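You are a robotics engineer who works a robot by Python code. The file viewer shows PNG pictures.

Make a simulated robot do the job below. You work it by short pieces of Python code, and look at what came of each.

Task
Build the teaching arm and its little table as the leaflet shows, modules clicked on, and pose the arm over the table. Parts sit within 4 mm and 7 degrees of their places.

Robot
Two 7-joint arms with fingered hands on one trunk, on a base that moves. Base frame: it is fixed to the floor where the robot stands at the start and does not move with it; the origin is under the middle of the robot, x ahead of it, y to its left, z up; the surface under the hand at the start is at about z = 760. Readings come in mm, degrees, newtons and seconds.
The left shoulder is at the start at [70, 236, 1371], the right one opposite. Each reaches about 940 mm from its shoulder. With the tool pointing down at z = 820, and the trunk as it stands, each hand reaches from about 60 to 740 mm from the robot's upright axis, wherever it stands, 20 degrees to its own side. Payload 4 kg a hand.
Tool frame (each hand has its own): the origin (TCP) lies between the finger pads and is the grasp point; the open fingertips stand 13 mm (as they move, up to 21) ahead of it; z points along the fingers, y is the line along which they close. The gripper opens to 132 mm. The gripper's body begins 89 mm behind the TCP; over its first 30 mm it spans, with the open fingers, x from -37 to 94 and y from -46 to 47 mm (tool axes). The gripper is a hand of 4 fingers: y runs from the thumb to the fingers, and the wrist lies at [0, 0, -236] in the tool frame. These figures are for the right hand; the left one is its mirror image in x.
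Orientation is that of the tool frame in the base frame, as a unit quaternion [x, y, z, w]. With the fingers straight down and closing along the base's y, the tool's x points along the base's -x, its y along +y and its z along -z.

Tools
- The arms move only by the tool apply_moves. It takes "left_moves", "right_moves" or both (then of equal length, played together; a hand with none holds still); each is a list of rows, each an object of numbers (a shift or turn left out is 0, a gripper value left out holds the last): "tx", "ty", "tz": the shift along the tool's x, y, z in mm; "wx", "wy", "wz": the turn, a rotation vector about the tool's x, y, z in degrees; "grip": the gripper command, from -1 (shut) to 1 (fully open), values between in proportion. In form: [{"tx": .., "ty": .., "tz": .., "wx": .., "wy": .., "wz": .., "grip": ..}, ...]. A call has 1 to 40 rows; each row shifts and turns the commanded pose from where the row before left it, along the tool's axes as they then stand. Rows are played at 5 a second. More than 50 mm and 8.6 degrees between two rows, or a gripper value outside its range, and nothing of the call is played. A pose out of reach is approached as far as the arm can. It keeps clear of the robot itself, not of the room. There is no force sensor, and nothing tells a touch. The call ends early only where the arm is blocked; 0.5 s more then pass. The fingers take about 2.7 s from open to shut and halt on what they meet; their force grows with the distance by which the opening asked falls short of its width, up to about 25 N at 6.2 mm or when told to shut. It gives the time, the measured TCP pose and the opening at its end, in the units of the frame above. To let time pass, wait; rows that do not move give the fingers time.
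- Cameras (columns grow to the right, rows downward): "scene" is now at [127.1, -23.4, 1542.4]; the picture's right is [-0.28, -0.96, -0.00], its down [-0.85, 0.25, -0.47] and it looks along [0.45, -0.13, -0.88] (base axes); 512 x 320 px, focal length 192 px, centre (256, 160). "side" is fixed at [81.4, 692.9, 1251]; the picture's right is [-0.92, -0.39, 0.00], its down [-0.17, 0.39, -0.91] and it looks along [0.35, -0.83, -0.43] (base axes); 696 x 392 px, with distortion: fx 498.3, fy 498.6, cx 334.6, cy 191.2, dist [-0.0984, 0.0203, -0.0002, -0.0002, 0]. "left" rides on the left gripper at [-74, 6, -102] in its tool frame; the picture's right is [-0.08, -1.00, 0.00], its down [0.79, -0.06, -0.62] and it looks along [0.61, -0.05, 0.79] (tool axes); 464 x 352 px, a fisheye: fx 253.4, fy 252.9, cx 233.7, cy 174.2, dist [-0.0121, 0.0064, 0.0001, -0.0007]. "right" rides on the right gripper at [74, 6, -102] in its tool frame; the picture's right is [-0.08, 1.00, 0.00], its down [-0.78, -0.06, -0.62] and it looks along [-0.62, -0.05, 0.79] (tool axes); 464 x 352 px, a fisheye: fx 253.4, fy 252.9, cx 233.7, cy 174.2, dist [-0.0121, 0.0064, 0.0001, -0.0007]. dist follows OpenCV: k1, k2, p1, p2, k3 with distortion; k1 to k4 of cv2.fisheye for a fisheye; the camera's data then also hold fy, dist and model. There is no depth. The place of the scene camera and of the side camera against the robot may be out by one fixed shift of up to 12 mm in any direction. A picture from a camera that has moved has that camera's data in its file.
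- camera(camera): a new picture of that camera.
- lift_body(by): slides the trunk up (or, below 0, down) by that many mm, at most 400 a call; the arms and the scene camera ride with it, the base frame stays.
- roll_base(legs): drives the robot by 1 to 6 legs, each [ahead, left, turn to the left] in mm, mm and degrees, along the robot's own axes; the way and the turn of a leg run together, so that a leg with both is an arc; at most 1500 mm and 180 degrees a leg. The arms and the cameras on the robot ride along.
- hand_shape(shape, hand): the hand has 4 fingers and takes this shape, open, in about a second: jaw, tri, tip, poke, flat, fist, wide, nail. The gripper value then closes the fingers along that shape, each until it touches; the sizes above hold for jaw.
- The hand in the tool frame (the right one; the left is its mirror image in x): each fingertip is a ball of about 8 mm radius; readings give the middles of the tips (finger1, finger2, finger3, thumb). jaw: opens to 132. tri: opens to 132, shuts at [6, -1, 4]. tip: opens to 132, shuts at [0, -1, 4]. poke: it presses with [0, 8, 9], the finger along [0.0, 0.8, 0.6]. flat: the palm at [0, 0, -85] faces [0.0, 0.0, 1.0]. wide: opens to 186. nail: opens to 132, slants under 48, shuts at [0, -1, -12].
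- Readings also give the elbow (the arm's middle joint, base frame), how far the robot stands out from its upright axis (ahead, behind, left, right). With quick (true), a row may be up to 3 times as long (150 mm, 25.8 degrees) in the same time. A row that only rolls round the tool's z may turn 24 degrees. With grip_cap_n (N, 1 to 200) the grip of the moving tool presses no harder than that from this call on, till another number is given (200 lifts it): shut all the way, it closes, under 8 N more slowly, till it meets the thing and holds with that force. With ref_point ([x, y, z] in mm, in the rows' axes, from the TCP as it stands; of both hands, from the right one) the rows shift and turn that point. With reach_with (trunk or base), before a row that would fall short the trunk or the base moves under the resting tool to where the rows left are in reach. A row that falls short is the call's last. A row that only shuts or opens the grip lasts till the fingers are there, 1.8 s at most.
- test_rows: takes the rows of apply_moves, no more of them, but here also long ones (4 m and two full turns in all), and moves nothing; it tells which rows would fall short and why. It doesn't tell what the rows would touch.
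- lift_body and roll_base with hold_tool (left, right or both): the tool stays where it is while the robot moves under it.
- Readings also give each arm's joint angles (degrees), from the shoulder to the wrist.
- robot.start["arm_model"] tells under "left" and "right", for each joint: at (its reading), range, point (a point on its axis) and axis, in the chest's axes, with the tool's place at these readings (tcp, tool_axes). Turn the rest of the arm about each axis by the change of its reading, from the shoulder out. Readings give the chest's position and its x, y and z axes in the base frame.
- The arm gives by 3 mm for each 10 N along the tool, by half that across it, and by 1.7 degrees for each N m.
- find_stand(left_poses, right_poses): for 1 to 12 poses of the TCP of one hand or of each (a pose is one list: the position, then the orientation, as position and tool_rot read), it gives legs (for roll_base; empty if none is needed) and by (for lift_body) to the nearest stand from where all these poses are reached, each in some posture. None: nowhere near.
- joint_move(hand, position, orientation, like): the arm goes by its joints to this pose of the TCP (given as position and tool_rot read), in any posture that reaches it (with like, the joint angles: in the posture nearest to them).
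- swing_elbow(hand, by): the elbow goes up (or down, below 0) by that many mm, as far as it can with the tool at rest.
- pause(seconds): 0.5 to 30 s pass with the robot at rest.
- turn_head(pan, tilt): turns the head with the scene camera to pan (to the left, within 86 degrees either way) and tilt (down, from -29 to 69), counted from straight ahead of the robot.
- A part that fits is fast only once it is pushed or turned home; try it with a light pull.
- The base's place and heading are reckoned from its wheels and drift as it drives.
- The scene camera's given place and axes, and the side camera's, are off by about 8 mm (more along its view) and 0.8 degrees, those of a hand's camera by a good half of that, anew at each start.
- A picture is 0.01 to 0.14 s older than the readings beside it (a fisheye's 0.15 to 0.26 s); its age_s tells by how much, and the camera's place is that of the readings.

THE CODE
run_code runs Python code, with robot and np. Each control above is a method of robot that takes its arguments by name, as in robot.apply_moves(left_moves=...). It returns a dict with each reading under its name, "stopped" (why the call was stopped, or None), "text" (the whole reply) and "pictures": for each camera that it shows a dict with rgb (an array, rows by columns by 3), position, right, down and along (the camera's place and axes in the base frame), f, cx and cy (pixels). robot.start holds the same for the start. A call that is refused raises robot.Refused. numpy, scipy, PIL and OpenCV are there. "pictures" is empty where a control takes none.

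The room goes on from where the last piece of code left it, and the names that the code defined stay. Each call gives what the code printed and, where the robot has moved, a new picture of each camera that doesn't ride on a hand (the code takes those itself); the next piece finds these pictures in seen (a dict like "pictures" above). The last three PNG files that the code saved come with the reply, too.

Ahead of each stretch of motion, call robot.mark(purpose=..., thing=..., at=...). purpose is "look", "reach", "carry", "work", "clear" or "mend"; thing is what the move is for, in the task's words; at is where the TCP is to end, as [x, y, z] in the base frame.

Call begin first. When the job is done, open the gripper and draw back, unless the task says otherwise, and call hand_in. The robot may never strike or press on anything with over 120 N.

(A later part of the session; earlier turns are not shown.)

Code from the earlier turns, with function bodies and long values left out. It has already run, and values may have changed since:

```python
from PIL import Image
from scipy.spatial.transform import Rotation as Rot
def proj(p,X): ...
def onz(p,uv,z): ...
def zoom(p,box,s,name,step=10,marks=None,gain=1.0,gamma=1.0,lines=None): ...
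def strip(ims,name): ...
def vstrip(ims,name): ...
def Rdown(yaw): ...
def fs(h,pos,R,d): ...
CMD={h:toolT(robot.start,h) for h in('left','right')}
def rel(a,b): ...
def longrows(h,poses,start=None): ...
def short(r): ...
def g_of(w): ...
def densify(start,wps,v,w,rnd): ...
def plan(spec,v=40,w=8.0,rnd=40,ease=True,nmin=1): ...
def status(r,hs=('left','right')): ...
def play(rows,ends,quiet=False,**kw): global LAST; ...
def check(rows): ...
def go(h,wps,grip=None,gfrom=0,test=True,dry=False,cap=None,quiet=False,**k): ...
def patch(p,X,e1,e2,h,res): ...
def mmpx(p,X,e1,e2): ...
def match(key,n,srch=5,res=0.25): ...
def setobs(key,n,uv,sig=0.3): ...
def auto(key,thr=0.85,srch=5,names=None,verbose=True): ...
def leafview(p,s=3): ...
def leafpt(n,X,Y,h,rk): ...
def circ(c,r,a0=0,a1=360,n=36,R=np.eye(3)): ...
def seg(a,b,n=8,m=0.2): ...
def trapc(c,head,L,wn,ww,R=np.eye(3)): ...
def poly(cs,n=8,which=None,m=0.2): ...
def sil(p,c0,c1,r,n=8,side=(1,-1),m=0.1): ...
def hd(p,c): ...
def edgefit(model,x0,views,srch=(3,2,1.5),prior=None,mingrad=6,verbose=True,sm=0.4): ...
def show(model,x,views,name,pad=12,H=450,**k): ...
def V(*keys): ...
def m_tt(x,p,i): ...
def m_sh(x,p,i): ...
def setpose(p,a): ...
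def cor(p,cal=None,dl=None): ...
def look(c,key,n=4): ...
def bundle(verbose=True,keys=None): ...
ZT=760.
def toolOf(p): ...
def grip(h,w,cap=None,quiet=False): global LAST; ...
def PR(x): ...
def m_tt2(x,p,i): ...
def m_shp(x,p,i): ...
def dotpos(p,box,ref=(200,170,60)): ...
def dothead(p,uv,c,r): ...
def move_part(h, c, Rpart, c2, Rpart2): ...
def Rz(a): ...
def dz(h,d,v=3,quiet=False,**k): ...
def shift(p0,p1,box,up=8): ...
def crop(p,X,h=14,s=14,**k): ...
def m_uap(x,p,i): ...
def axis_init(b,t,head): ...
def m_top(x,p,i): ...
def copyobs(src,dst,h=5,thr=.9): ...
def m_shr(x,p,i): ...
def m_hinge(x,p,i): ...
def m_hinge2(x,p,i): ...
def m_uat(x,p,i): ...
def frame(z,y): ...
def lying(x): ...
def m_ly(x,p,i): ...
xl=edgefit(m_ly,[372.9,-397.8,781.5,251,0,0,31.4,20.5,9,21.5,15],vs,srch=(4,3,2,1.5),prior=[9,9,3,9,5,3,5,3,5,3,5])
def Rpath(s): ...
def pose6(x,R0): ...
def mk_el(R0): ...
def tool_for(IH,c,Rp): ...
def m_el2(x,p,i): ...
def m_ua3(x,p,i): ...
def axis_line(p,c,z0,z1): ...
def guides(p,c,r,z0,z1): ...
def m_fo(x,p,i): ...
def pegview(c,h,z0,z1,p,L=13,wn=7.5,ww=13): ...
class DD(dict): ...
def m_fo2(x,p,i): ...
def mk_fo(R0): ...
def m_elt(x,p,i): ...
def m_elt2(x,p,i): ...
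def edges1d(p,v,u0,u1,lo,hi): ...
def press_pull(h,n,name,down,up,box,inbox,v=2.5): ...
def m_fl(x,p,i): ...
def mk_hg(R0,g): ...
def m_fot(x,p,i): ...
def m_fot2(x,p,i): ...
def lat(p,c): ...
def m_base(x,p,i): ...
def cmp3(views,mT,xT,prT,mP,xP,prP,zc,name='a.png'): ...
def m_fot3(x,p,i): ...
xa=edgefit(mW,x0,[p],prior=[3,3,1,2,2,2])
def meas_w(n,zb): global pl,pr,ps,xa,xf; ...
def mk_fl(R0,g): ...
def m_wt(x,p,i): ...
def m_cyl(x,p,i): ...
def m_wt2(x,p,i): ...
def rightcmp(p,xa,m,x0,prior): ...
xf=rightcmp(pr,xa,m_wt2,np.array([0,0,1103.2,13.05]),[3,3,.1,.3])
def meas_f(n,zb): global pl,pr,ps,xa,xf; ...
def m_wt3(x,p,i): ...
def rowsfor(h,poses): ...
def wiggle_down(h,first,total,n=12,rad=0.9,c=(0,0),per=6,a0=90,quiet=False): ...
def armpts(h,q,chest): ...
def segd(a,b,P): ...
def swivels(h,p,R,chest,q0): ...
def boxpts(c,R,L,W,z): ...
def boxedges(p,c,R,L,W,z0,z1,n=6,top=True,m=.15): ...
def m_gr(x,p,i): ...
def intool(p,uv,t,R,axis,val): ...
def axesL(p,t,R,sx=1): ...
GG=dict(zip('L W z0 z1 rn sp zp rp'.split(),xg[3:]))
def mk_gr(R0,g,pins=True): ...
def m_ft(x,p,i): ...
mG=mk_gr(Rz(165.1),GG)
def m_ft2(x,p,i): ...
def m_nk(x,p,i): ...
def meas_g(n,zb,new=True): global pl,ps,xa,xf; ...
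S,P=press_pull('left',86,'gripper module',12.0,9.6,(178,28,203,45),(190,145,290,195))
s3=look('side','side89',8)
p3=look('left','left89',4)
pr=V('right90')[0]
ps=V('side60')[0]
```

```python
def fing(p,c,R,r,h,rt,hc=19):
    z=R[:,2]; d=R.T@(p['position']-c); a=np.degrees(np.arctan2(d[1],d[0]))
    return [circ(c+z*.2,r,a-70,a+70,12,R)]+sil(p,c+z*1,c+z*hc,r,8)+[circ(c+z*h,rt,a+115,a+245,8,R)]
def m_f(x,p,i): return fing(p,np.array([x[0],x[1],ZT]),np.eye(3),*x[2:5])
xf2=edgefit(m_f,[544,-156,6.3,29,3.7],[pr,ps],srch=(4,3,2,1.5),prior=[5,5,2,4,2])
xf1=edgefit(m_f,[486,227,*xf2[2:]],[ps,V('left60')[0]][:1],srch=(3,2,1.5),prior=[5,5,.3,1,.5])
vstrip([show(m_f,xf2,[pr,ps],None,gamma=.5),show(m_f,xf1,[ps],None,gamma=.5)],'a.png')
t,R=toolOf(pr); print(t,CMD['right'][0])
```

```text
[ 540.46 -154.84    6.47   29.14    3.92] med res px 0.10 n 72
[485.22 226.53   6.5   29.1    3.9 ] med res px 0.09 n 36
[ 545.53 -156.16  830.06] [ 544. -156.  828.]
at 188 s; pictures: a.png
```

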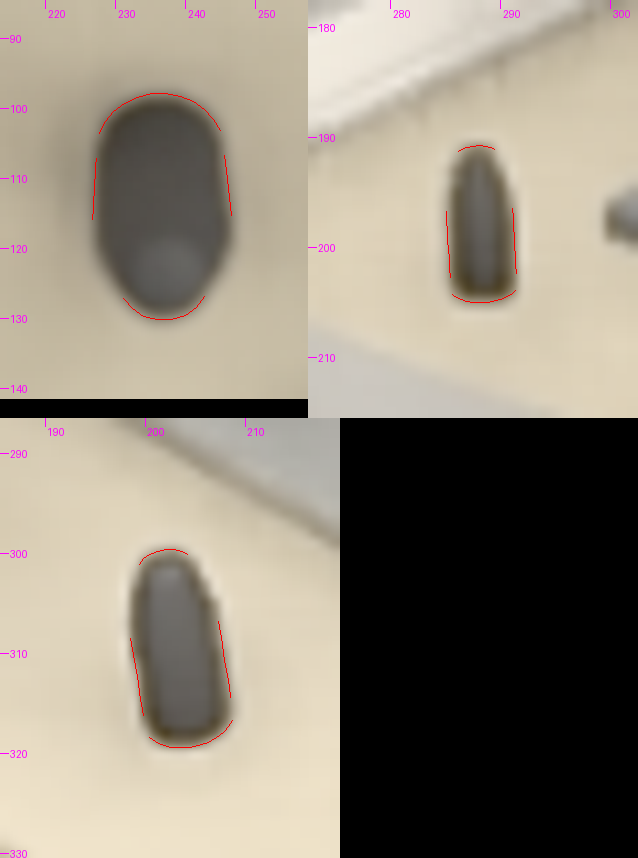

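```python
t,R=CMD['left']
robot.mark(purpose='clear',thing='gripper module',at=[float(t[0]),float(t[1]),1195.])
grip('left',68,quiet=True)
look('left','left91',6); look('side','side91',8)
tr,Rr=toolOf(V('right90')[0]); e=tr-CMD['right'][0]
Rg=Rdown(38); tg=np.array([xf2[0],xf2[1],777.5])-Rg@np.array([0,-0.8,0])-e*[1,1,.6]
wL=[((t[0],t[1]+3,1198),R),((505,225,1195),Rdown(60)),((483,240,1050),Rdown(45)),((483,228,900),Rdown(43)),((485.2,226.5,828),Rdown(43))]
rows,ends=plan({'left':dict(wps=wL,grip=34,gfrom=.3),'right':dict(wps=[(np.r_[tg[:2],805],Rg),(tg,Rg)],grip=28)},v=36,w=8,rnd=25)
print(len(rows['left']),check(rows))
robot.mark(purpose='reach',thing='the two black fingers',at=[485.2,226.5,778.])
r=play(rows,ends)
pl=look('left','left92',6); pr=look('right','right92',6); ps=look('side','side92',8); auto('left92'); auto('right92'); bundle(False); pl,pr,ps=V('left92','right92','side92')
FG=tuple(xf2[2:5])
def mk_f(R0=np.eye(3)):
    def m(x,p,i):
        c,R=pose6(np.r_[x[:5],0],R0); return fing(p,c,R,*FG)
    return m
mFg=mk_f()
ims=[]
for p,x in ((pl,xf1),(pr,xf2)):
    xx=edgefit(mFg,[x[0],x[1],ZT,0,0],[p],prior=[5,5,1.5,.1,.1],srch=(6,4,2,1.5)); t,R=toolOf(p); print(p['name'],'in tool',R.T@(xx[:3]-t),t)
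    globals()['x_'+p['name']]=xx
    ims.append(zoom(p,(160,70,310,220),4,None,gamma=.6,lines=[proj(p,a) for a,b in mFg(xx,p,0)]))
strip(ims,'a.png')
Image.fromarray(np.asarray(pl['rgb'],np.uint8)).resize((928,704),Image.BICUBIC).save('b.png')
```

```text
16 every row is in reach
left pos [485.7 225.  826.2] err [ 0.5 -1.5 -1.8] [-0.3   0.13  0.07] w 34.8 q [  72.   42. -126.  109.  -47.  -27.  -76.]
right pos [ 540.7 -154.2  777.6] err [ 2.26 -0.16  1.33] [ 0.33 -0.25 -0.55] w 27.9 q [  67.   27. -123.   91.  -46.  -21.   24.]
t 192.9 chest [144.0, 1.4, 1419.8] stopped None
left92 legM(0.91 -1.6,-3.7)
right92 hL(0.89 0.7,0.4) Lgr(0.96 -0.2,0.2) Llg(0.92 0.5,0.4) Lcu(0.86 -0.1,0.5)
[486.43 226.06 760.3    0.    -0.  ] med res px 0.12 n 32
left in tool [-1.06 -0.26 65.4 ] [485.62 225.73 825.69]
[ 540.18 -155.1   759.85    0.     -0.  ] med res px 0.10 n 36
right in tool [ 0.29 -0.36 17.25] [ 540.12 -154.73  777.11]
at 193 s; pictures: scene, side, a.png, b.png
```

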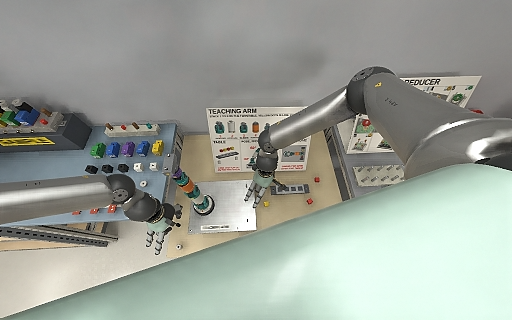

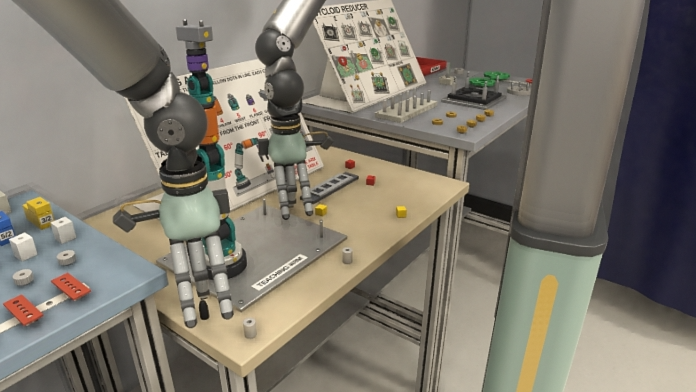

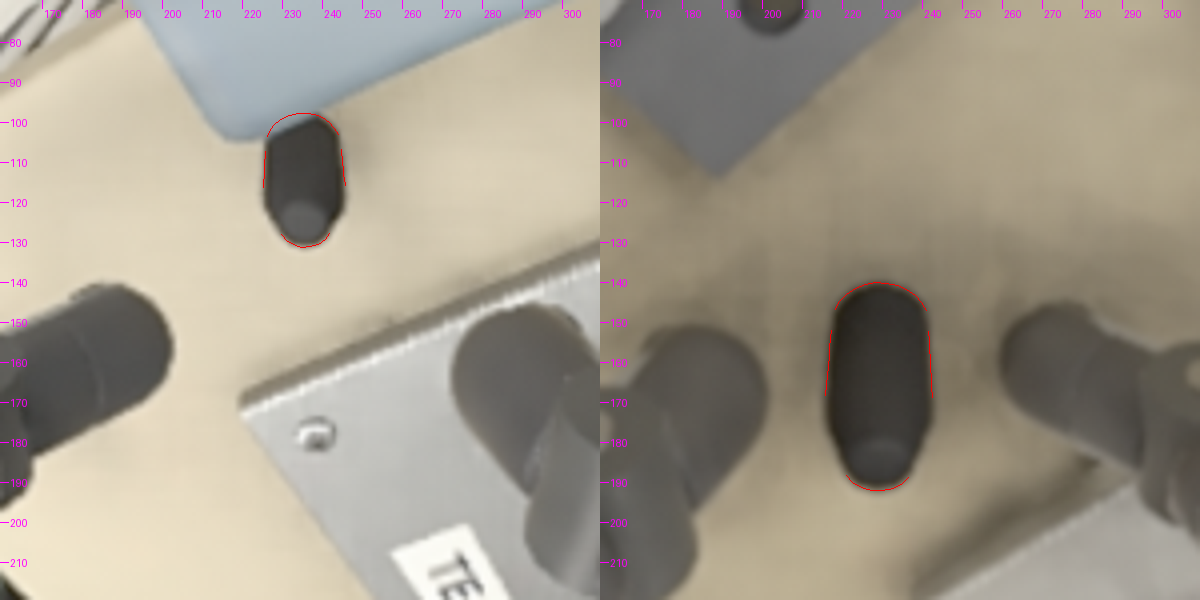

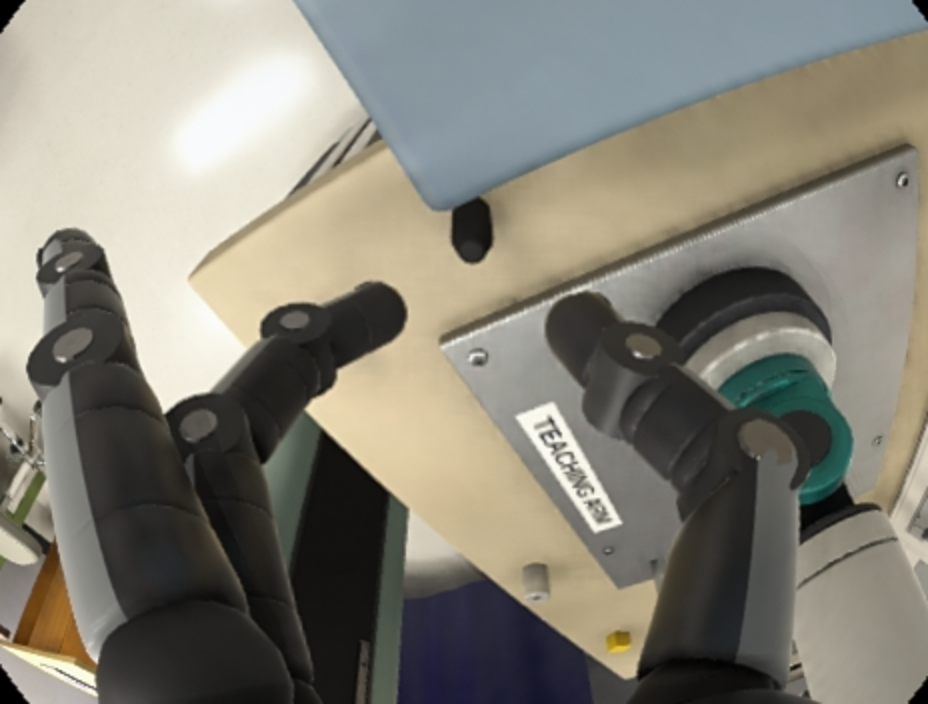

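```python
t,R=toolOf(pl); X=onz(pl,np.array([217.5,104.5]),852); print('corner',X,'in tool',R.T@(X-t))
e=t-CMD['left'][0]; Rg=Rdown(43); tg=np.r_[x_left[:2],777.5]-Rg@np.array([0,-1.2,0])-e
r=go('left',[(np.r_[tg[:2],805],Rg),(tg,Rg)],v=14,grip=28,rnd=5)
pl=look('left','left93',6); auto('left93'); bundle(False); pl=V('left93')[0]
xx=edgefit(mFg,np.r_[x_left[:2],ZT,0,0],[pl],prior=[5,5,1.5,.1,.1],srch=(6,4,2,1.5)); t,R=toolOf(pl); print('in tool',R.T@(xx[:3]-t),t)
zoom(pl,(160,70,310,220),4,'a.png',gamma=.6,lines=[proj(pl,a) for a,b in mFg(xx,pl,0)])
```

```text
corner [508.8  259.91 852.  ] in tool [-40.17   9.13 -26.46]
left pos [485.2 226.3 779.6] err [ 0.01 -1.4  -0.21] [-0.3   0.13  0.07] w 26.9 q [  64.   41. -123.  101.  -42.  -27.  -83.]
t 194.1 chest [144.2, 1.2, 1419.8] stopped None
left93 
numpy/_core/fromnumeric.py:3860: RuntimeWarning: Mean of empty slice.
  return _methods._mean(a, axis=axis, dtype=dtype,
numpy/_core/_methods.py:144: RuntimeWarning: invalid value encountered in scalar divide
  ret = ret.dtype.type(ret / rcount)
[486.43 226.06 760.     0.     0.  ] med res px nan n 0
in tool [-1.   -0.96 19.28] [485.1  226.17 779.29]
at 194 s; pictures: scene, side, a.png
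```

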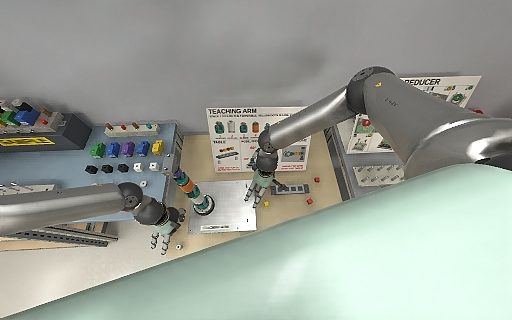

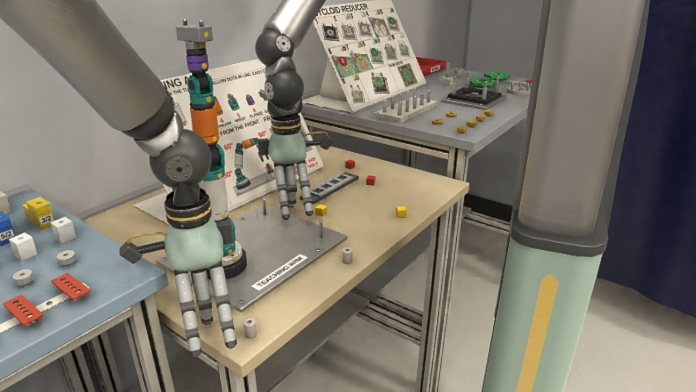

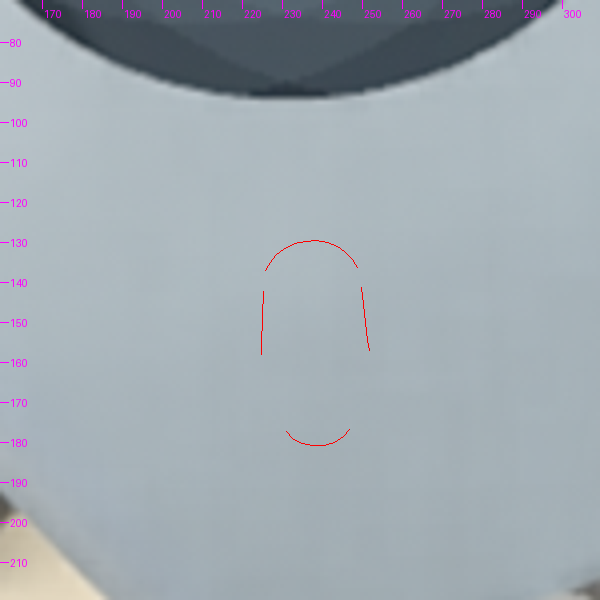

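```python
r=robot.apply_moves(left_moves=[{'grip':g_of(5)}],right_moves=[{'grip':g_of(5)}],grip_cap_n=15); LAST=r; status(r); print(r['left_fingertips'],r['right_fingertips'])
robot.mark(purpose='carry',thing='black fingers onto the gripper pins',at=[549.4,104.2,1180.])
tl,Rl=CMD['left']; tr,Rr=CMD['right']
rows,ends=plan({'left':dict(wps=[(tl+[-1,-1,30],Rl),(tl+[-3,0,110],Rl)]),'right':dict(wps=[(tr+[0,0,30],Rr),(tr+[-5,0,110],Rr)])},v=22,rnd=10)
r=play(rows,ends)
pl=look('left','left94',6); pr=look('right','right94',6); ps=look('side','side94',8); auto('left94'); auto('right94'); bundle(False); pl,pr,ps=V('left94','right94','side94')
IHs={}; ims=[]
for p,z in ((pl,19.3),(pr,17.3)):
    t,R=toolOf(p); c=t+R@np.array([0,-1.2,z])
    xx=edgefit(mFg,np.r_[c,0,0],[p],prior=[4,4,3,5,5],srch=(6,4,2,1.5)); c,Rp=pose6(np.r_[xx,0],np.eye(3)); IHs[p['name']]=(R.T@(c-t),R.T@Rp); print(p['name'],'in tool',R.T@(c-t),R.T@Rp[:,2])
    ims.append(zoom(p,(190,110,280,210),6,None,gamma=.5,lines=[proj(p,a) for a,b in mFg(xx,p,0)]))
    ims.append(crop(ps,c+[0,0,15],20,12,gamma=.6,lines=[proj(ps,a) for a,b in mFg(xx,ps,0)]))
vstrip([strip(ims[:2],None),strip(ims[2:],None)],'a.png')
```

```text
left pos [485.3 226.6 780.1] err [ 0.11 -1.1   0.29] [-0.3   0.13  0.07] w 10.1 q [  64.   41. -123.  101.  -42.  -27.  -83.]
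right pos [ 540.8 -154.3  777.6] err [ 2.36 -0.26  1.33] [ 0.33 -0.25 -0.55] w 13.2 q [  67.   27. -123.   91.  -46.  -21.   24.]
t 195.6 chest [144.0, 1.3, 1419.8] stopped None
[[-23.5, 90.4, -1.7], [0.3, 13.1, 4.8], [22.3, 89.4, -1.9], [0.7, -13.2, 3.2]] [[23.2, 94.3, -5.3], [-1.0, 11.2, 3.7], [-22.8, 93.1, -4.5], [-0.1, -14.5, 3.1]]
left pos [483.1 225.9 888.5] err [ 0.91 -1.8  -1.31] [-0.3   0.13  0.07] w 8.8 q [  75.   48. -119.  119.  -58.  -27.  -71.]
right pos [ 534.6 -155.7  889.1] err [ 1.16 -1.66  2.83] [ 0.33 -0.25 -0.55] w 13.1 q [  78.   33. -119.  110.  -59.  -21.   36.]
t 197.4 chest [143.8, 1.2, 1420.1] stopped None
left94 legL(0.95 -0.3,-1.3) Lcu(0.99 0.2,3.4)
right94 hL(0.95 0.3,-0.3) Lsw(0.95 1.4,2.0) L90(0.95 0.4,3.0) Lgr(0.94 0.4,2.2) Llg(0.95 -0.8,1.9) Ltt(0.96 0.8,2.8) Lcu(0.99 0.2,2.4)
[483.46 225.57 868.19  -0.96  -3.  ] med res px 0.11 n 31
left in tool [-0.17 -1.24 19.31] [ 0.03  0.05 -1.  ]
[ 536.17 -155.85  868.37   -1.89   -0.49] med res px 0.10 n 28
right in tool [-0.69 -1.1  17.51] [-0.02  0.04 -1.  ]
at 197 s; pictures: scene, side, a.png
```

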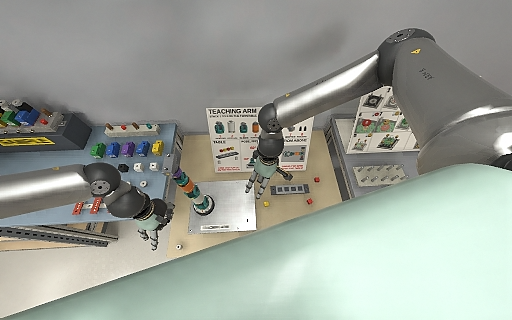

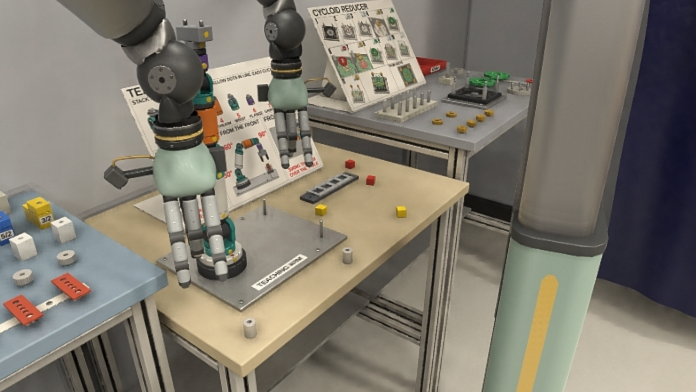

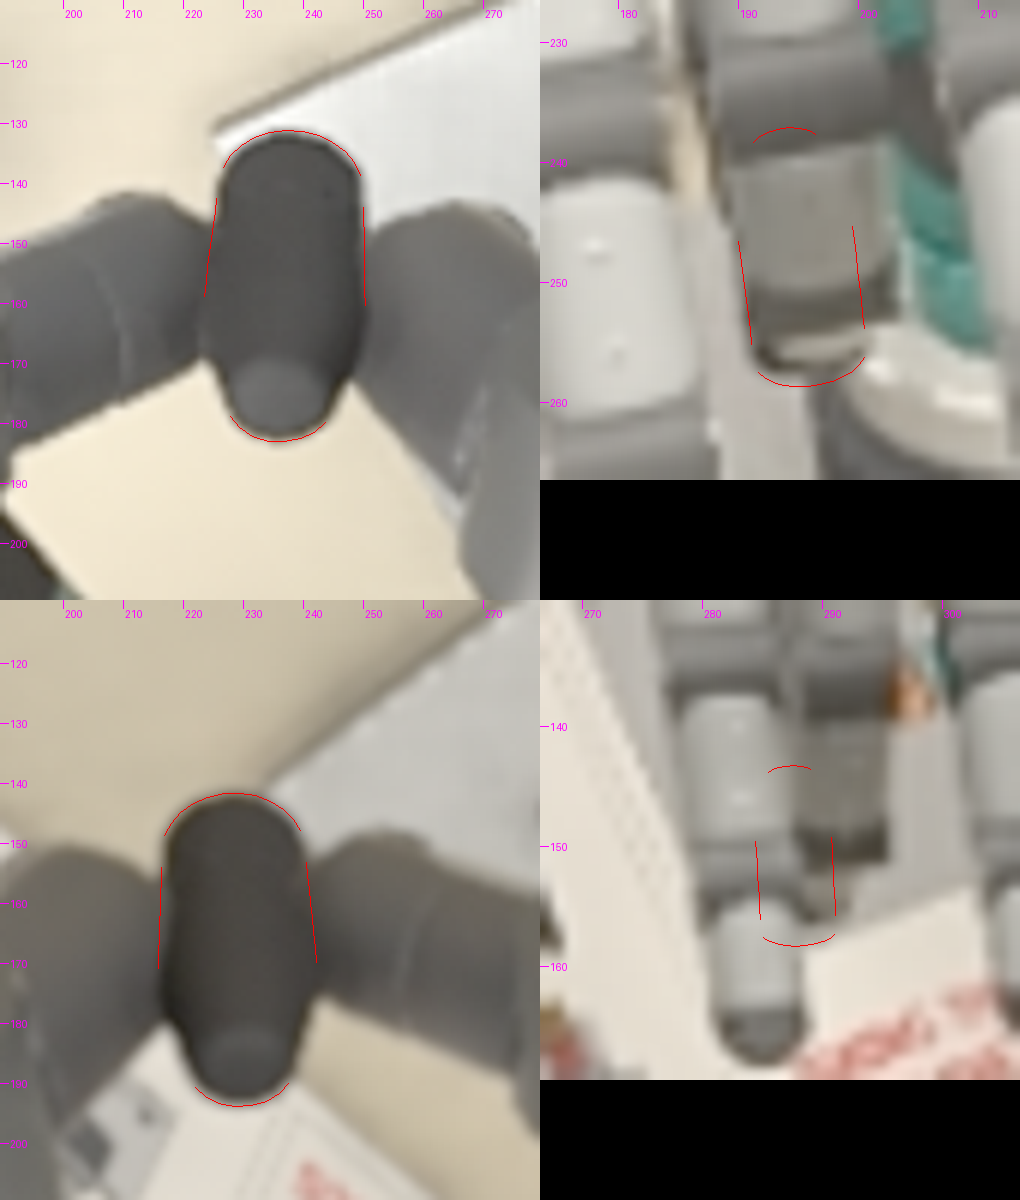

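```python
auto('left91',verbose=False); bundle(False)
def m_gs(x,p,i):
    c,R=pose6(x,Rz(165.1)); g=GG; z=R[:,2]; o=boxedges(p,c,R,g['L'],g['W'],g['z0'],g['z1'],top=False)
    T=boxpts(c,R,g['L'],g['W'],g['z1']); o+=[seg(T[2],T[3],5,.3)]
    for s in(1,-1):
        q=c+R@np.array([s*g['sp']/2,0,0]); o+=sil(p,q+z*(g['z1']+2.5),q+z*(g['zp']-1.5),g['rp'],4)
    return o
ps=V('side92')[0]
xs=edgefit(m_gs,[532,108.8,1132.3,0,0,0],[ps],prior=[1,1,2,.3,1,1],srch=(2,1.5,1))
xl=edgefit(mG,[532,108.8,1132.3,0,0,0],V('left91'),prior=[4,4,3,.3,1,2],srch=(6,4,2,1.5))
strip([show(m_gs,xs,[ps],None,H=600),show(mG,xl,V('left91'),None,H=600,gamma=.7)],'a.png')
c,R=pose6(xs,Rz(165.1)); pinF=c+R@[GG['sp']/2,0,GG['z1']]; pinB=c+R@[-GG['sp']/2,0,GG['z1']]; print(pinF,pinB)
```

```text
[ 532.17  108.89 1133.17   -0.      0.6    -0.03] med res px 0.15 n 38
Traceback (most recent call last):
  File "code148", line 10, in <module>
    xl=edgefit(mG,[532,108.8,1132.3,0,0,0],V('left91'),prior=[4,4,3,.3,1,2],srch=(6,4,2,1.5))
  File "code20", line 34, in edgefit
    s=least_squares(f,x,loss='cauchy',f_scale=1.0,x_scale=1.0); x=s.x
  File "code20", line 31, in f
    r=[((proj(p,pts(x,i)[0])-d[0])*d[1]).sum(1)*d[2]/.4 for i,(p,d) in enumerate(zip(views,data))]
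         ~~~~~~~~~~~~~~~~~~~^~~~~
ValueError: operands could not be broadcast together with shapes (80,2) (74,2)
at 197 s; pictures: none, as the robot has not moved
```

```python
c,R=pose6(xs,Rz(165.1)); pinF=c+R@[GG['sp']/2,0,GG['z1']]; pinB=c+R@[-GG['sp']/2,0,GG['z1']]; print(pinF,pinB)
show(m_gs,xs,[ps],'c.png',H=500)
def upright(h,Rtool,IH):
    # smallest turn of Rtool that makes the held round part upright
    z=Rtool@IH[1][:,2]; ax=np.cross(z,[0,0,1]); return Rot.from_rotvec(ax/np.linalg.norm(ax)*np.arcsin(np.linalg.norm(ax))).as_matrix()@Rtool
def IHround(IH,keepx=0.0):
    z=IH[1][:,2].copy(); z[0]*=keepx; z/=np.linalg.norm(z); x=np.array([1.,0,0]); x-=z*(x@z); x/=np.linalg.norm(x); return IH[0],np.stack([x,np.cross(z,x),z],1)
IHs={h:IHround(IHs[h],0.3) for h in IHs}
Rt=upright('left',Rdown(75),IHs['left']); tt=np.array([pinB[0]-1.0,pinB[1]-0.5,1176.5])-Rt@IHs['left'][0]
wL=[((483,232,1060),Rdown(50)),((500,215,1205),Rdown(65)),(tt+[-8,22,18],Rt),(tt,Rt)]
wR=[((520,-140,1050),Rdown(60)),((505,-110,1180),Rdown(77))]
rows,ends=plan({'left':dict(wps=wL),'right':dict(wps=wR)},v=38,w=8,rnd=25)
print(len(rows['left']),check(rows))
r=play(rows,ends)
pl=look('left','left95',6); pr=look('right','right95',6); ps=look('side','side95',8); auto('left95'); auto('right95'); bundle(False); pl,pr,ps=V('left95','right95','side95')
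t,R=toolOf(pl); c=t+R@IHs['left'][0]; print(c)
strip([zoom(pl,(150,70,310,210),4,None,gamma=.6),zoom(ps,(165,0,215,50),11,None,gamma=.6),crop(pr,pinB+[0,0,10],25,11,gamma=.6)],'a.png')
Image.fromarray(np.asarray(pr['rgb'],np.uint8)).resize((928,704),Image.BICUBIC).save('b.png')
```

```text
[ 515.03  113.54 1162.4 ] [ 549.93  104.24 1162.03]
13 every row is in reach
left pos [ 550.8  103.6 1195.2] err [ 2.17 -0.23 -0.65] [-0.34 -0.    0.05] w 8.5 q [ 124.   28. -113.  124.  -68.   24.  -10.]
right pos [ 503.6 -112.6 1180.7] err [-1.4 -2.6  0.7] [ 0.37 -0.29 -0.4 ] w 13.1 q [ 119.   32. -106.  136.  -72.   17.   27.]
t 200.6 chest [144.6, 0.4, 1421.6] stopped None
left95 k4(0.95 1.1,-0.8) legM(0.91 1.1,-0.8) Llg(0.92 -0.4,2.6) Lel(0.98 -0.3,1.5)
right95 hL(0.97 -0.8,1.5) legM(0.97 -0.3,1.7) legL(0.90 -0.3,2.0) L90(0.96 -1.2,-1.7) Lgr(0.99 -1.3,-1.7) Lfo(0.99 -1.3,-1.7) Llg(0.91 -1.3,-1.1) Lel(0.98 -1.0,-1.7) Lfa(1.00 -1.1,-1.1) Lcu(0.99 -1.4,-1.8)
[ 549.87  103.5  1175.41]
at 201 s; pictures: scene, side, c.png, a.png, b.png
```

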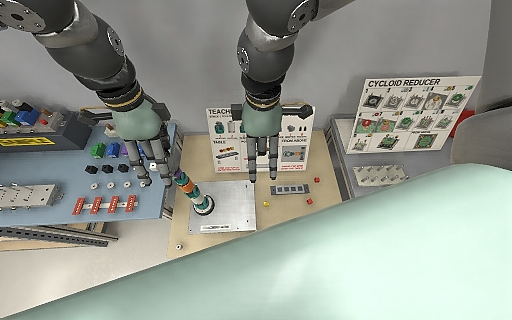

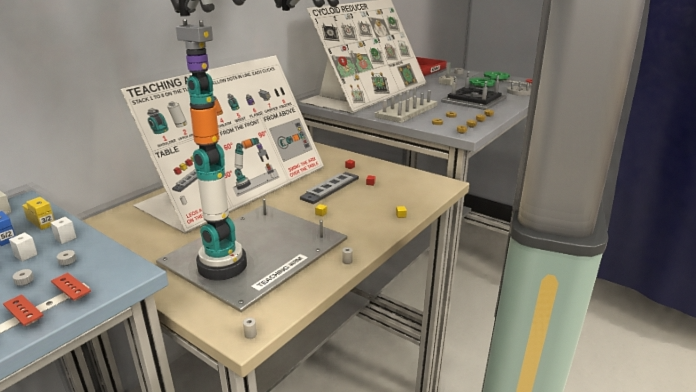

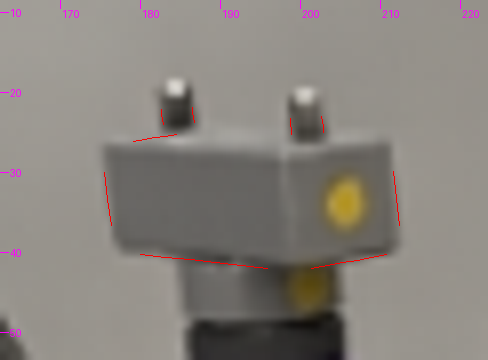

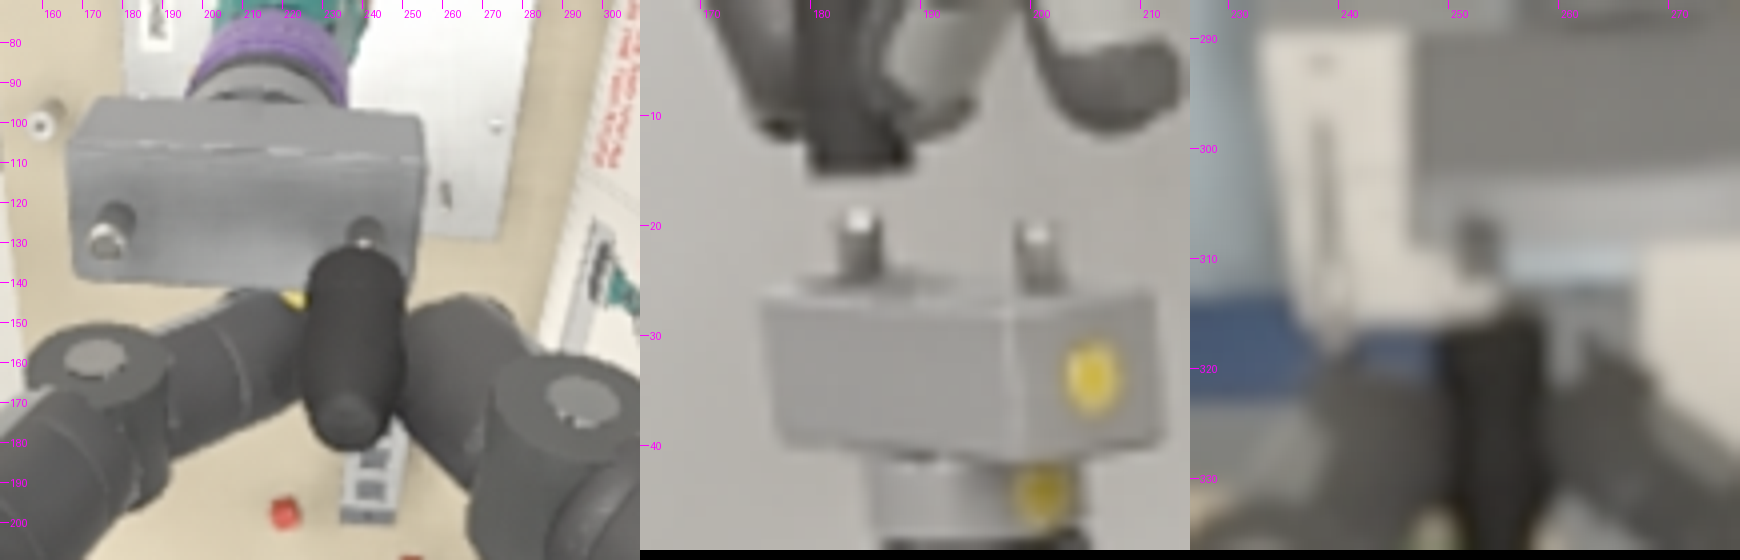

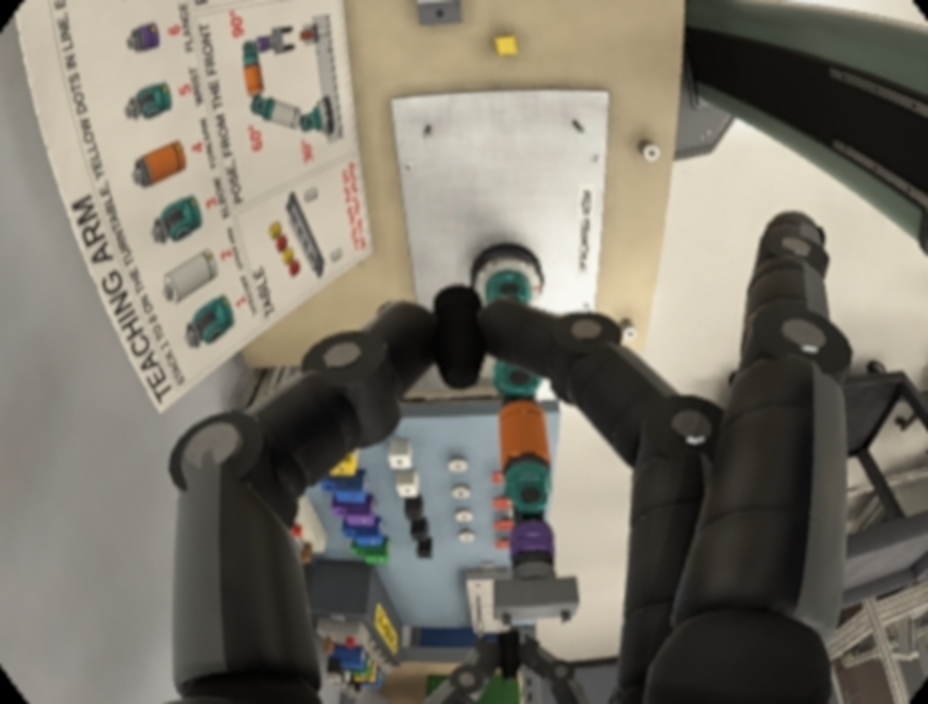

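```python
def m_pin(x,p,i):
    cx,cy,z,r=x; a=hd(p,(cx,cy,0)); near=np.linalg.norm(p['position']-x[:3])<220
    if near: return sil(p,(cx,cy,z+.3),(cx,cy,z+4),r,4)+[circ((cx,cy,z),r,a-70,a+70,8)]
    return sil(p,(cx,cy,z+2),(cx,cy,z+6),r,6)
def m_fb(x,p,i):
    cx,cy,z,r=x; a=hd(p,(cx,cy,0))
    return [circ((cx,cy,z+.2),r,a-60,a+60,8)]+sil(p,(cx,cy,z+.8),(cx,cy,z+5),r,6)
def meas_p(h,n,pin,zb,new=True,other=True):
    global ph,ps,po,xa,xf
    o='right' if h=='left' else 'left'
    if new:
        look(h,h+'%d'%n,6); look('side','side%d'%n,8); auto(h+'%d'%n,verbose=False)
        if other: look(o,o+'%d'%n,8); auto(o+'%d'%n,verbose=False)
        bundle(False)
    ph,ps=V(h+'%d'%n,'side%d'%n); I=IHs[h]
    t,R=toolOf(ph); c=t+R@I[0]; z=R@I[1][:,2]
    xa=edgefit(mFg,np.r_[c,np.degrees([-z[1],z[0]])],[ph],prior=[2,2,.7,2,2],srch=(3,2,1.5),mingrad=4)
    xs=edgefit(m_pin,np.r_[pin,2.7],[ps],prior=[2,2,.1,.3],srch=(1.5,1,1),verbose=False); xn=edgefit(m_fb,np.r_[pin[:2],zb,6.4],[ps],prior=[2,2,3,.5],srch=(2.5,1.5,1),verbose=False)
    gap=xn[2]-pin[2]
    xf=edgefit(m_pin,np.r_[xa[:2],xa[2]-gap,2.7],[ph],prior=[3,3,.3,.2],srch=(4,2,1.5),verbose=False,mingrad=4)
    l1,l2=lat(ph,xf),lat(ps,xs); e1=l1@(xf[:2]-xa[:2]); e2=l2@(xs[:2]-xn[:2])
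    print('gap to block %.1f'%gap,'hand diff',xf[:2]-xa[:2],'lat %.2f'%e1,l1,'side %.2f'%e2,'-> solve',np.linalg.solve([l1,l2],[e1,e2]),'r',xs[3],xn[3])
    u=proj(ph,xa[:3])[0]; v=proj(ps,pin+[0,0,8])[0]
    ims=[zoom(ph,(u[0]-30,u[1]-35,u[0]+30,u[1]+45),7,None,gamma=.55,lines=[proj(ph,a) for a,b in mFg(xa,ph,0)+m_pin(xf,ph,0)]),zoom(ps,(v[0]-12,max(0,v[1]-14),v[0]+12,v[1]+14),20,None,gamma=.7,lines=[proj(ps,a) for a,b in m_fb(xn,ps,0)+m_pin(xs,ps,0)])]
    if other:
        po=V(o+'%d'%n)[0]
        x1=edgefit(m_pin,np.r_[pin,2.7],[po],prior=[3,3,.1,.3],srch=(2,1,1),verbose=False,mingrad=3); x2=edgefit(m_fb,np.r_[x1[:2],xn[2],6.4],[po],prior=[3,3,2,.5],srch=(2.5,1.5,1),verbose=False,mingrad=3)
        l3=lat(po,x1); print('  other lat %.2f'%(l3@(x1[:2]-x2[:2])),l3); v=proj(po,pin+[0,0,8])[0]
        ims.append(zoom(po,(v[0]-12,v[1]-14,v[0]+12,v[1]+14),20,None,gamma=.7,lines=[proj(po,a) for a,b in m_fb(x2,po,0)+m_pin(x1,po,0)]))
    strip(ims,'a.png')
meas_p('left',95,pinB,1176,False)
```

```text
[ 550.04  103.68 1175.48    0.75    0.11] med res px 0.12 n 34
gap to block 14.6 hand diff [ 1.1  -0.02] lat 1.08 [ 0.98 -0.21] side 1.13 -> solve [1.17 0.35] r 2.740416677844579 6.465178192139539
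  other lat -0.71 [-0.97  0.24]
at 201 s; pictures: a.png
```

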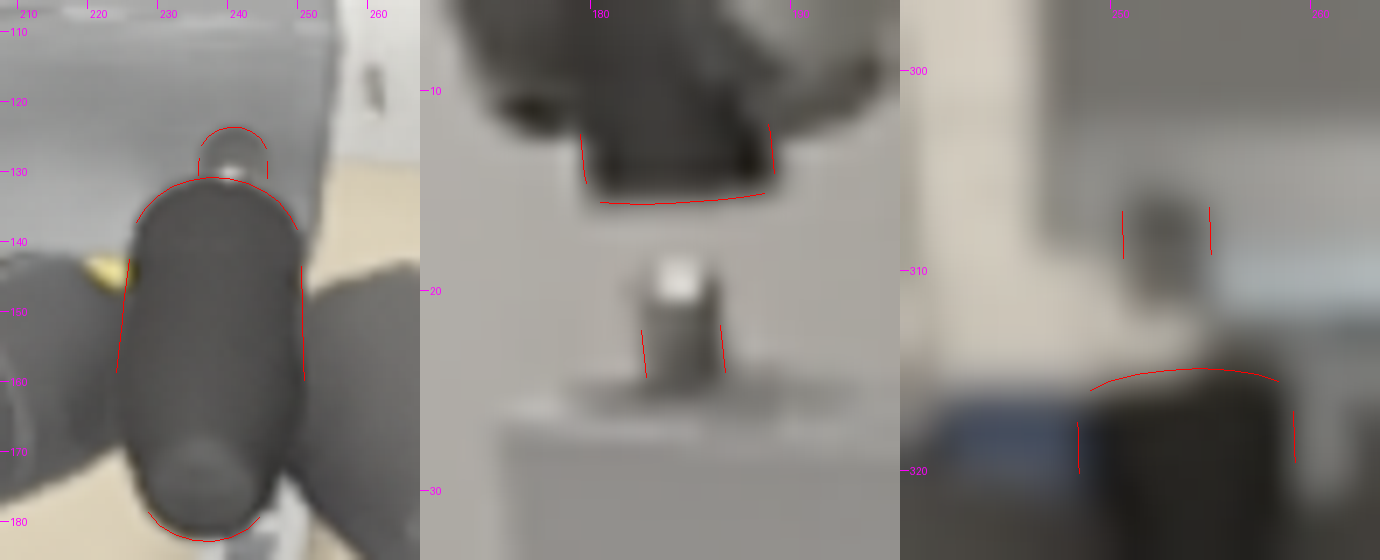

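```python
t,R=CMD['left']; r=go('left',[(t+[1.1,0.2,-2.6],R)],v=4,ease=False,test=False)
meas_p('left',96,pinB,1174)
```

```text
left pos [ 551.   103.6 1193.6] err [ 1.27 -0.43  0.35] [-0.45 -0.23 -0.03] w 8.5 q [ 124.   28. -113.  124.  -68.   24.  -10.]
t 201.2 chest [144.7, 0.2, 1421.6] stopped None
[ 550.45  104.37 1174.6     0.81   -0.14] med res px 0.13 n 34
gap to block 12.7 hand diff [ 0.79 -0.26] lat 0.83 [ 0.98 -0.21] side 0.71 -> solve [0.86 0.06] r 2.7774567531056134 6.4916726036367205
  other lat -0.41 [-0.97  0.24]
at 201 s; pictures: scene, side, a.png
```

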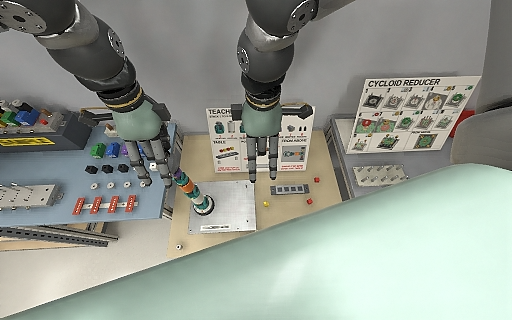

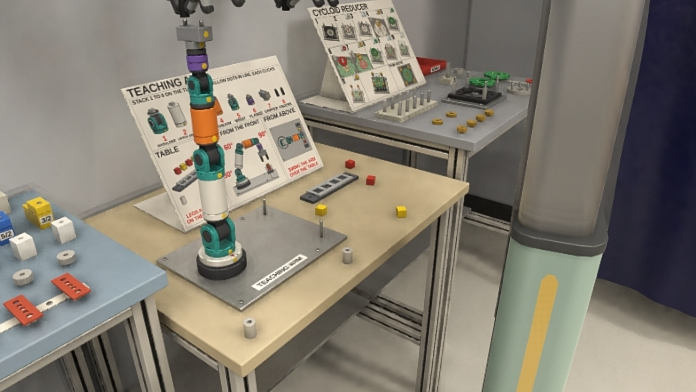

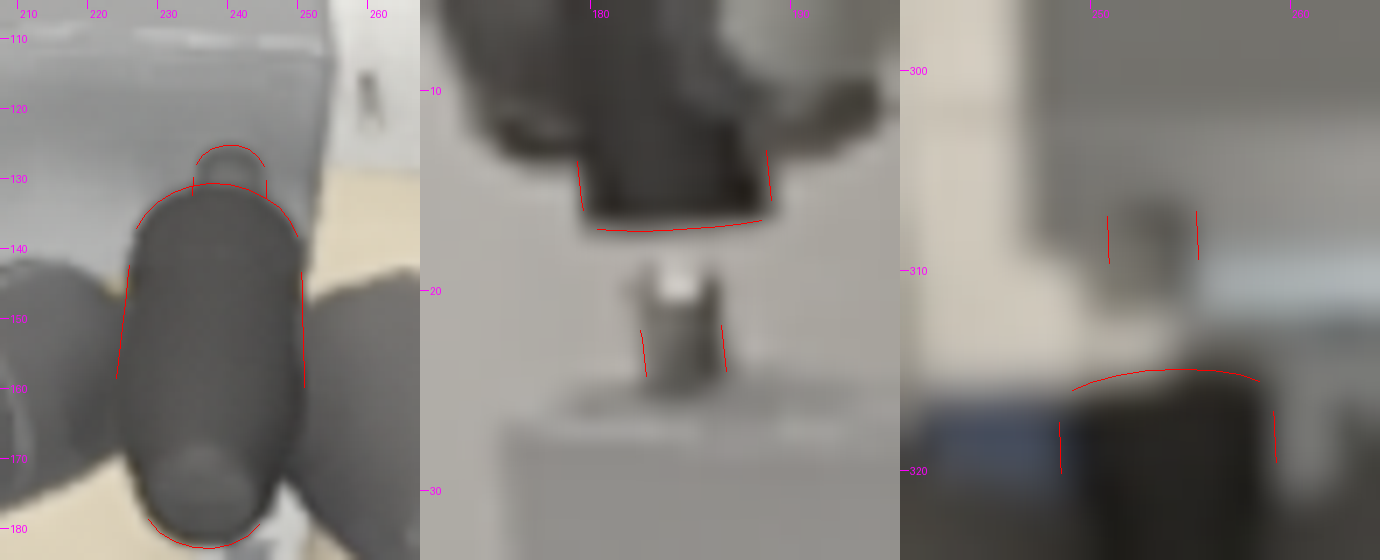

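```python
t,R=CMD['left']; s0=ps; p0=ph
r=go('left',[(t+[0.8,0,-0.5],R),(t+[0.8,0,-6.5],R)],v=1.5,rnd=0.2,ease=False,test=False)
pl=look('left','left97',4); ps=look('side','side97',6)
print('in hand',shift(p0,pl,(222,140,255,188)),'gripper',shift(s0,ps,(174,28,214,50)))
xn=edgefit(m_fb,np.r_[pinB[:2],1169,6.4],[ps],prior=[2,2,3,.5],srch=(2.5,1.5,1))
strip([zoom(pl,(170,80,310,200),4,None,gamma=.6),zoom(ps,(165,0,215,50),11,None,gamma=.6)],'a.png')
```

```text
left pos [ 551.3  103.7 1185.7] err [ 0.77 -0.33 -1.05] [-0.43 -0.07 -0.03] w 8.5 q [ 123.   28. -113.  124.  -67.   22.  -10.]
t 202.4 chest [144.7, 0.3, 1421.6] stopped None
in hand (array([0., 0.]), 0.988) gripper (array([0., 0.]), 0.993)
[ 550.11  104.43 1168.02    6.45] med res px 0.09 n 20
at 202 s; pictures: scene, side, a.png
```

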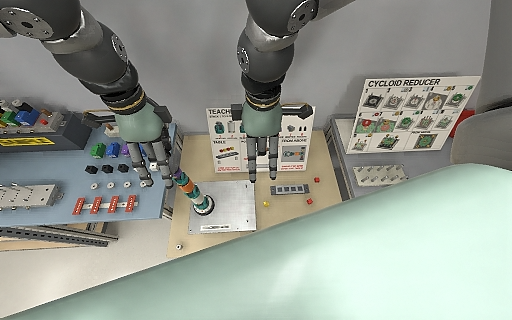

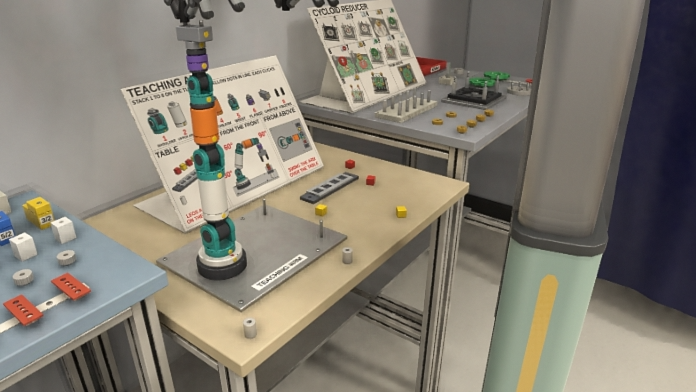

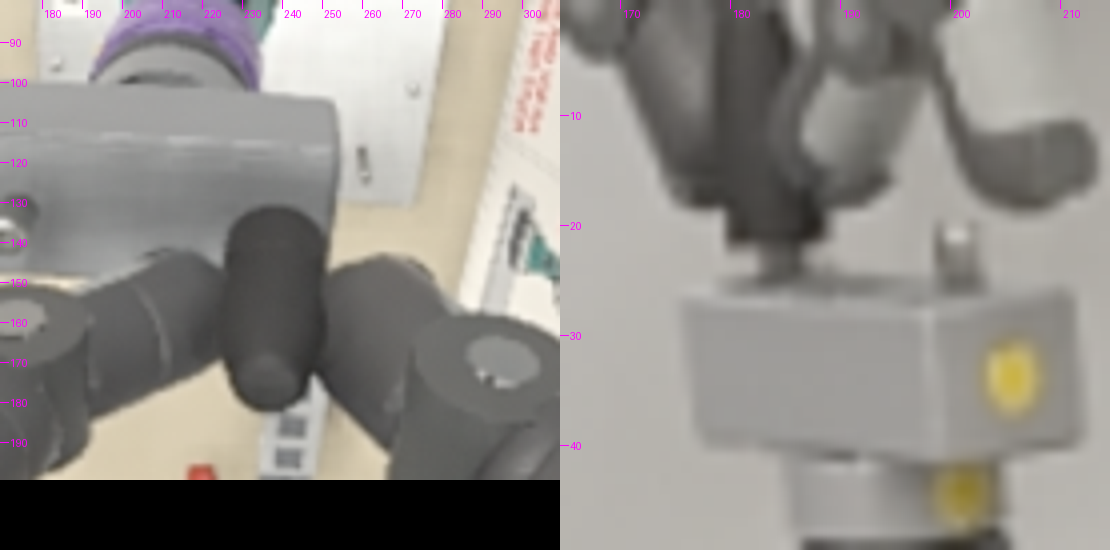

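```python
S,P=press_pull('left',98,'black finger',10.2,8.6,(178,14,190,26),(222,140,255,188))
strip([zoom(s,(165,0,215,60),9,None,gamma=.6) for s in S],'a.png')
print('gripper',shift(S[0],S[1],(174,28,214,50)),shift(S[0],S[2],(174,28,214,50)))
```

```text
left pos [ 551.   103.7 1178.1] err [ 0.47 -0.33  1.55] [-0.43 -0.07 -0.03] w 9.4 q [ 122.   27. -114.  124.  -67.   21.  -10.]
t 203.8 chest [144.1, -0.1, 1421.7] stopped None
press: part (array([0.5, 4. ]), 0.791) in hand (array([1.25, 1.12]), 0.922)
left pos [ 551.8  104.1 1185.2] err [1.27 0.07 0.05] [-0.43 -0.07 -0.03] w 9.2 q [ 123.   28. -113.  124.  -68.   22.  -10.]
t 204.7 chest [144.6, 0.2, 1421.5] stopped None
pull: part (array([-0.62, -3.88]), 0.98) in hand (array([ 0.25, -0.88]), 0.979)
gripper (array([0.12, 0.5 ]), 0.939) (array([-0.38, -2.88]), 0.84)
at 205 s; pictures: scene, side, a.png
```

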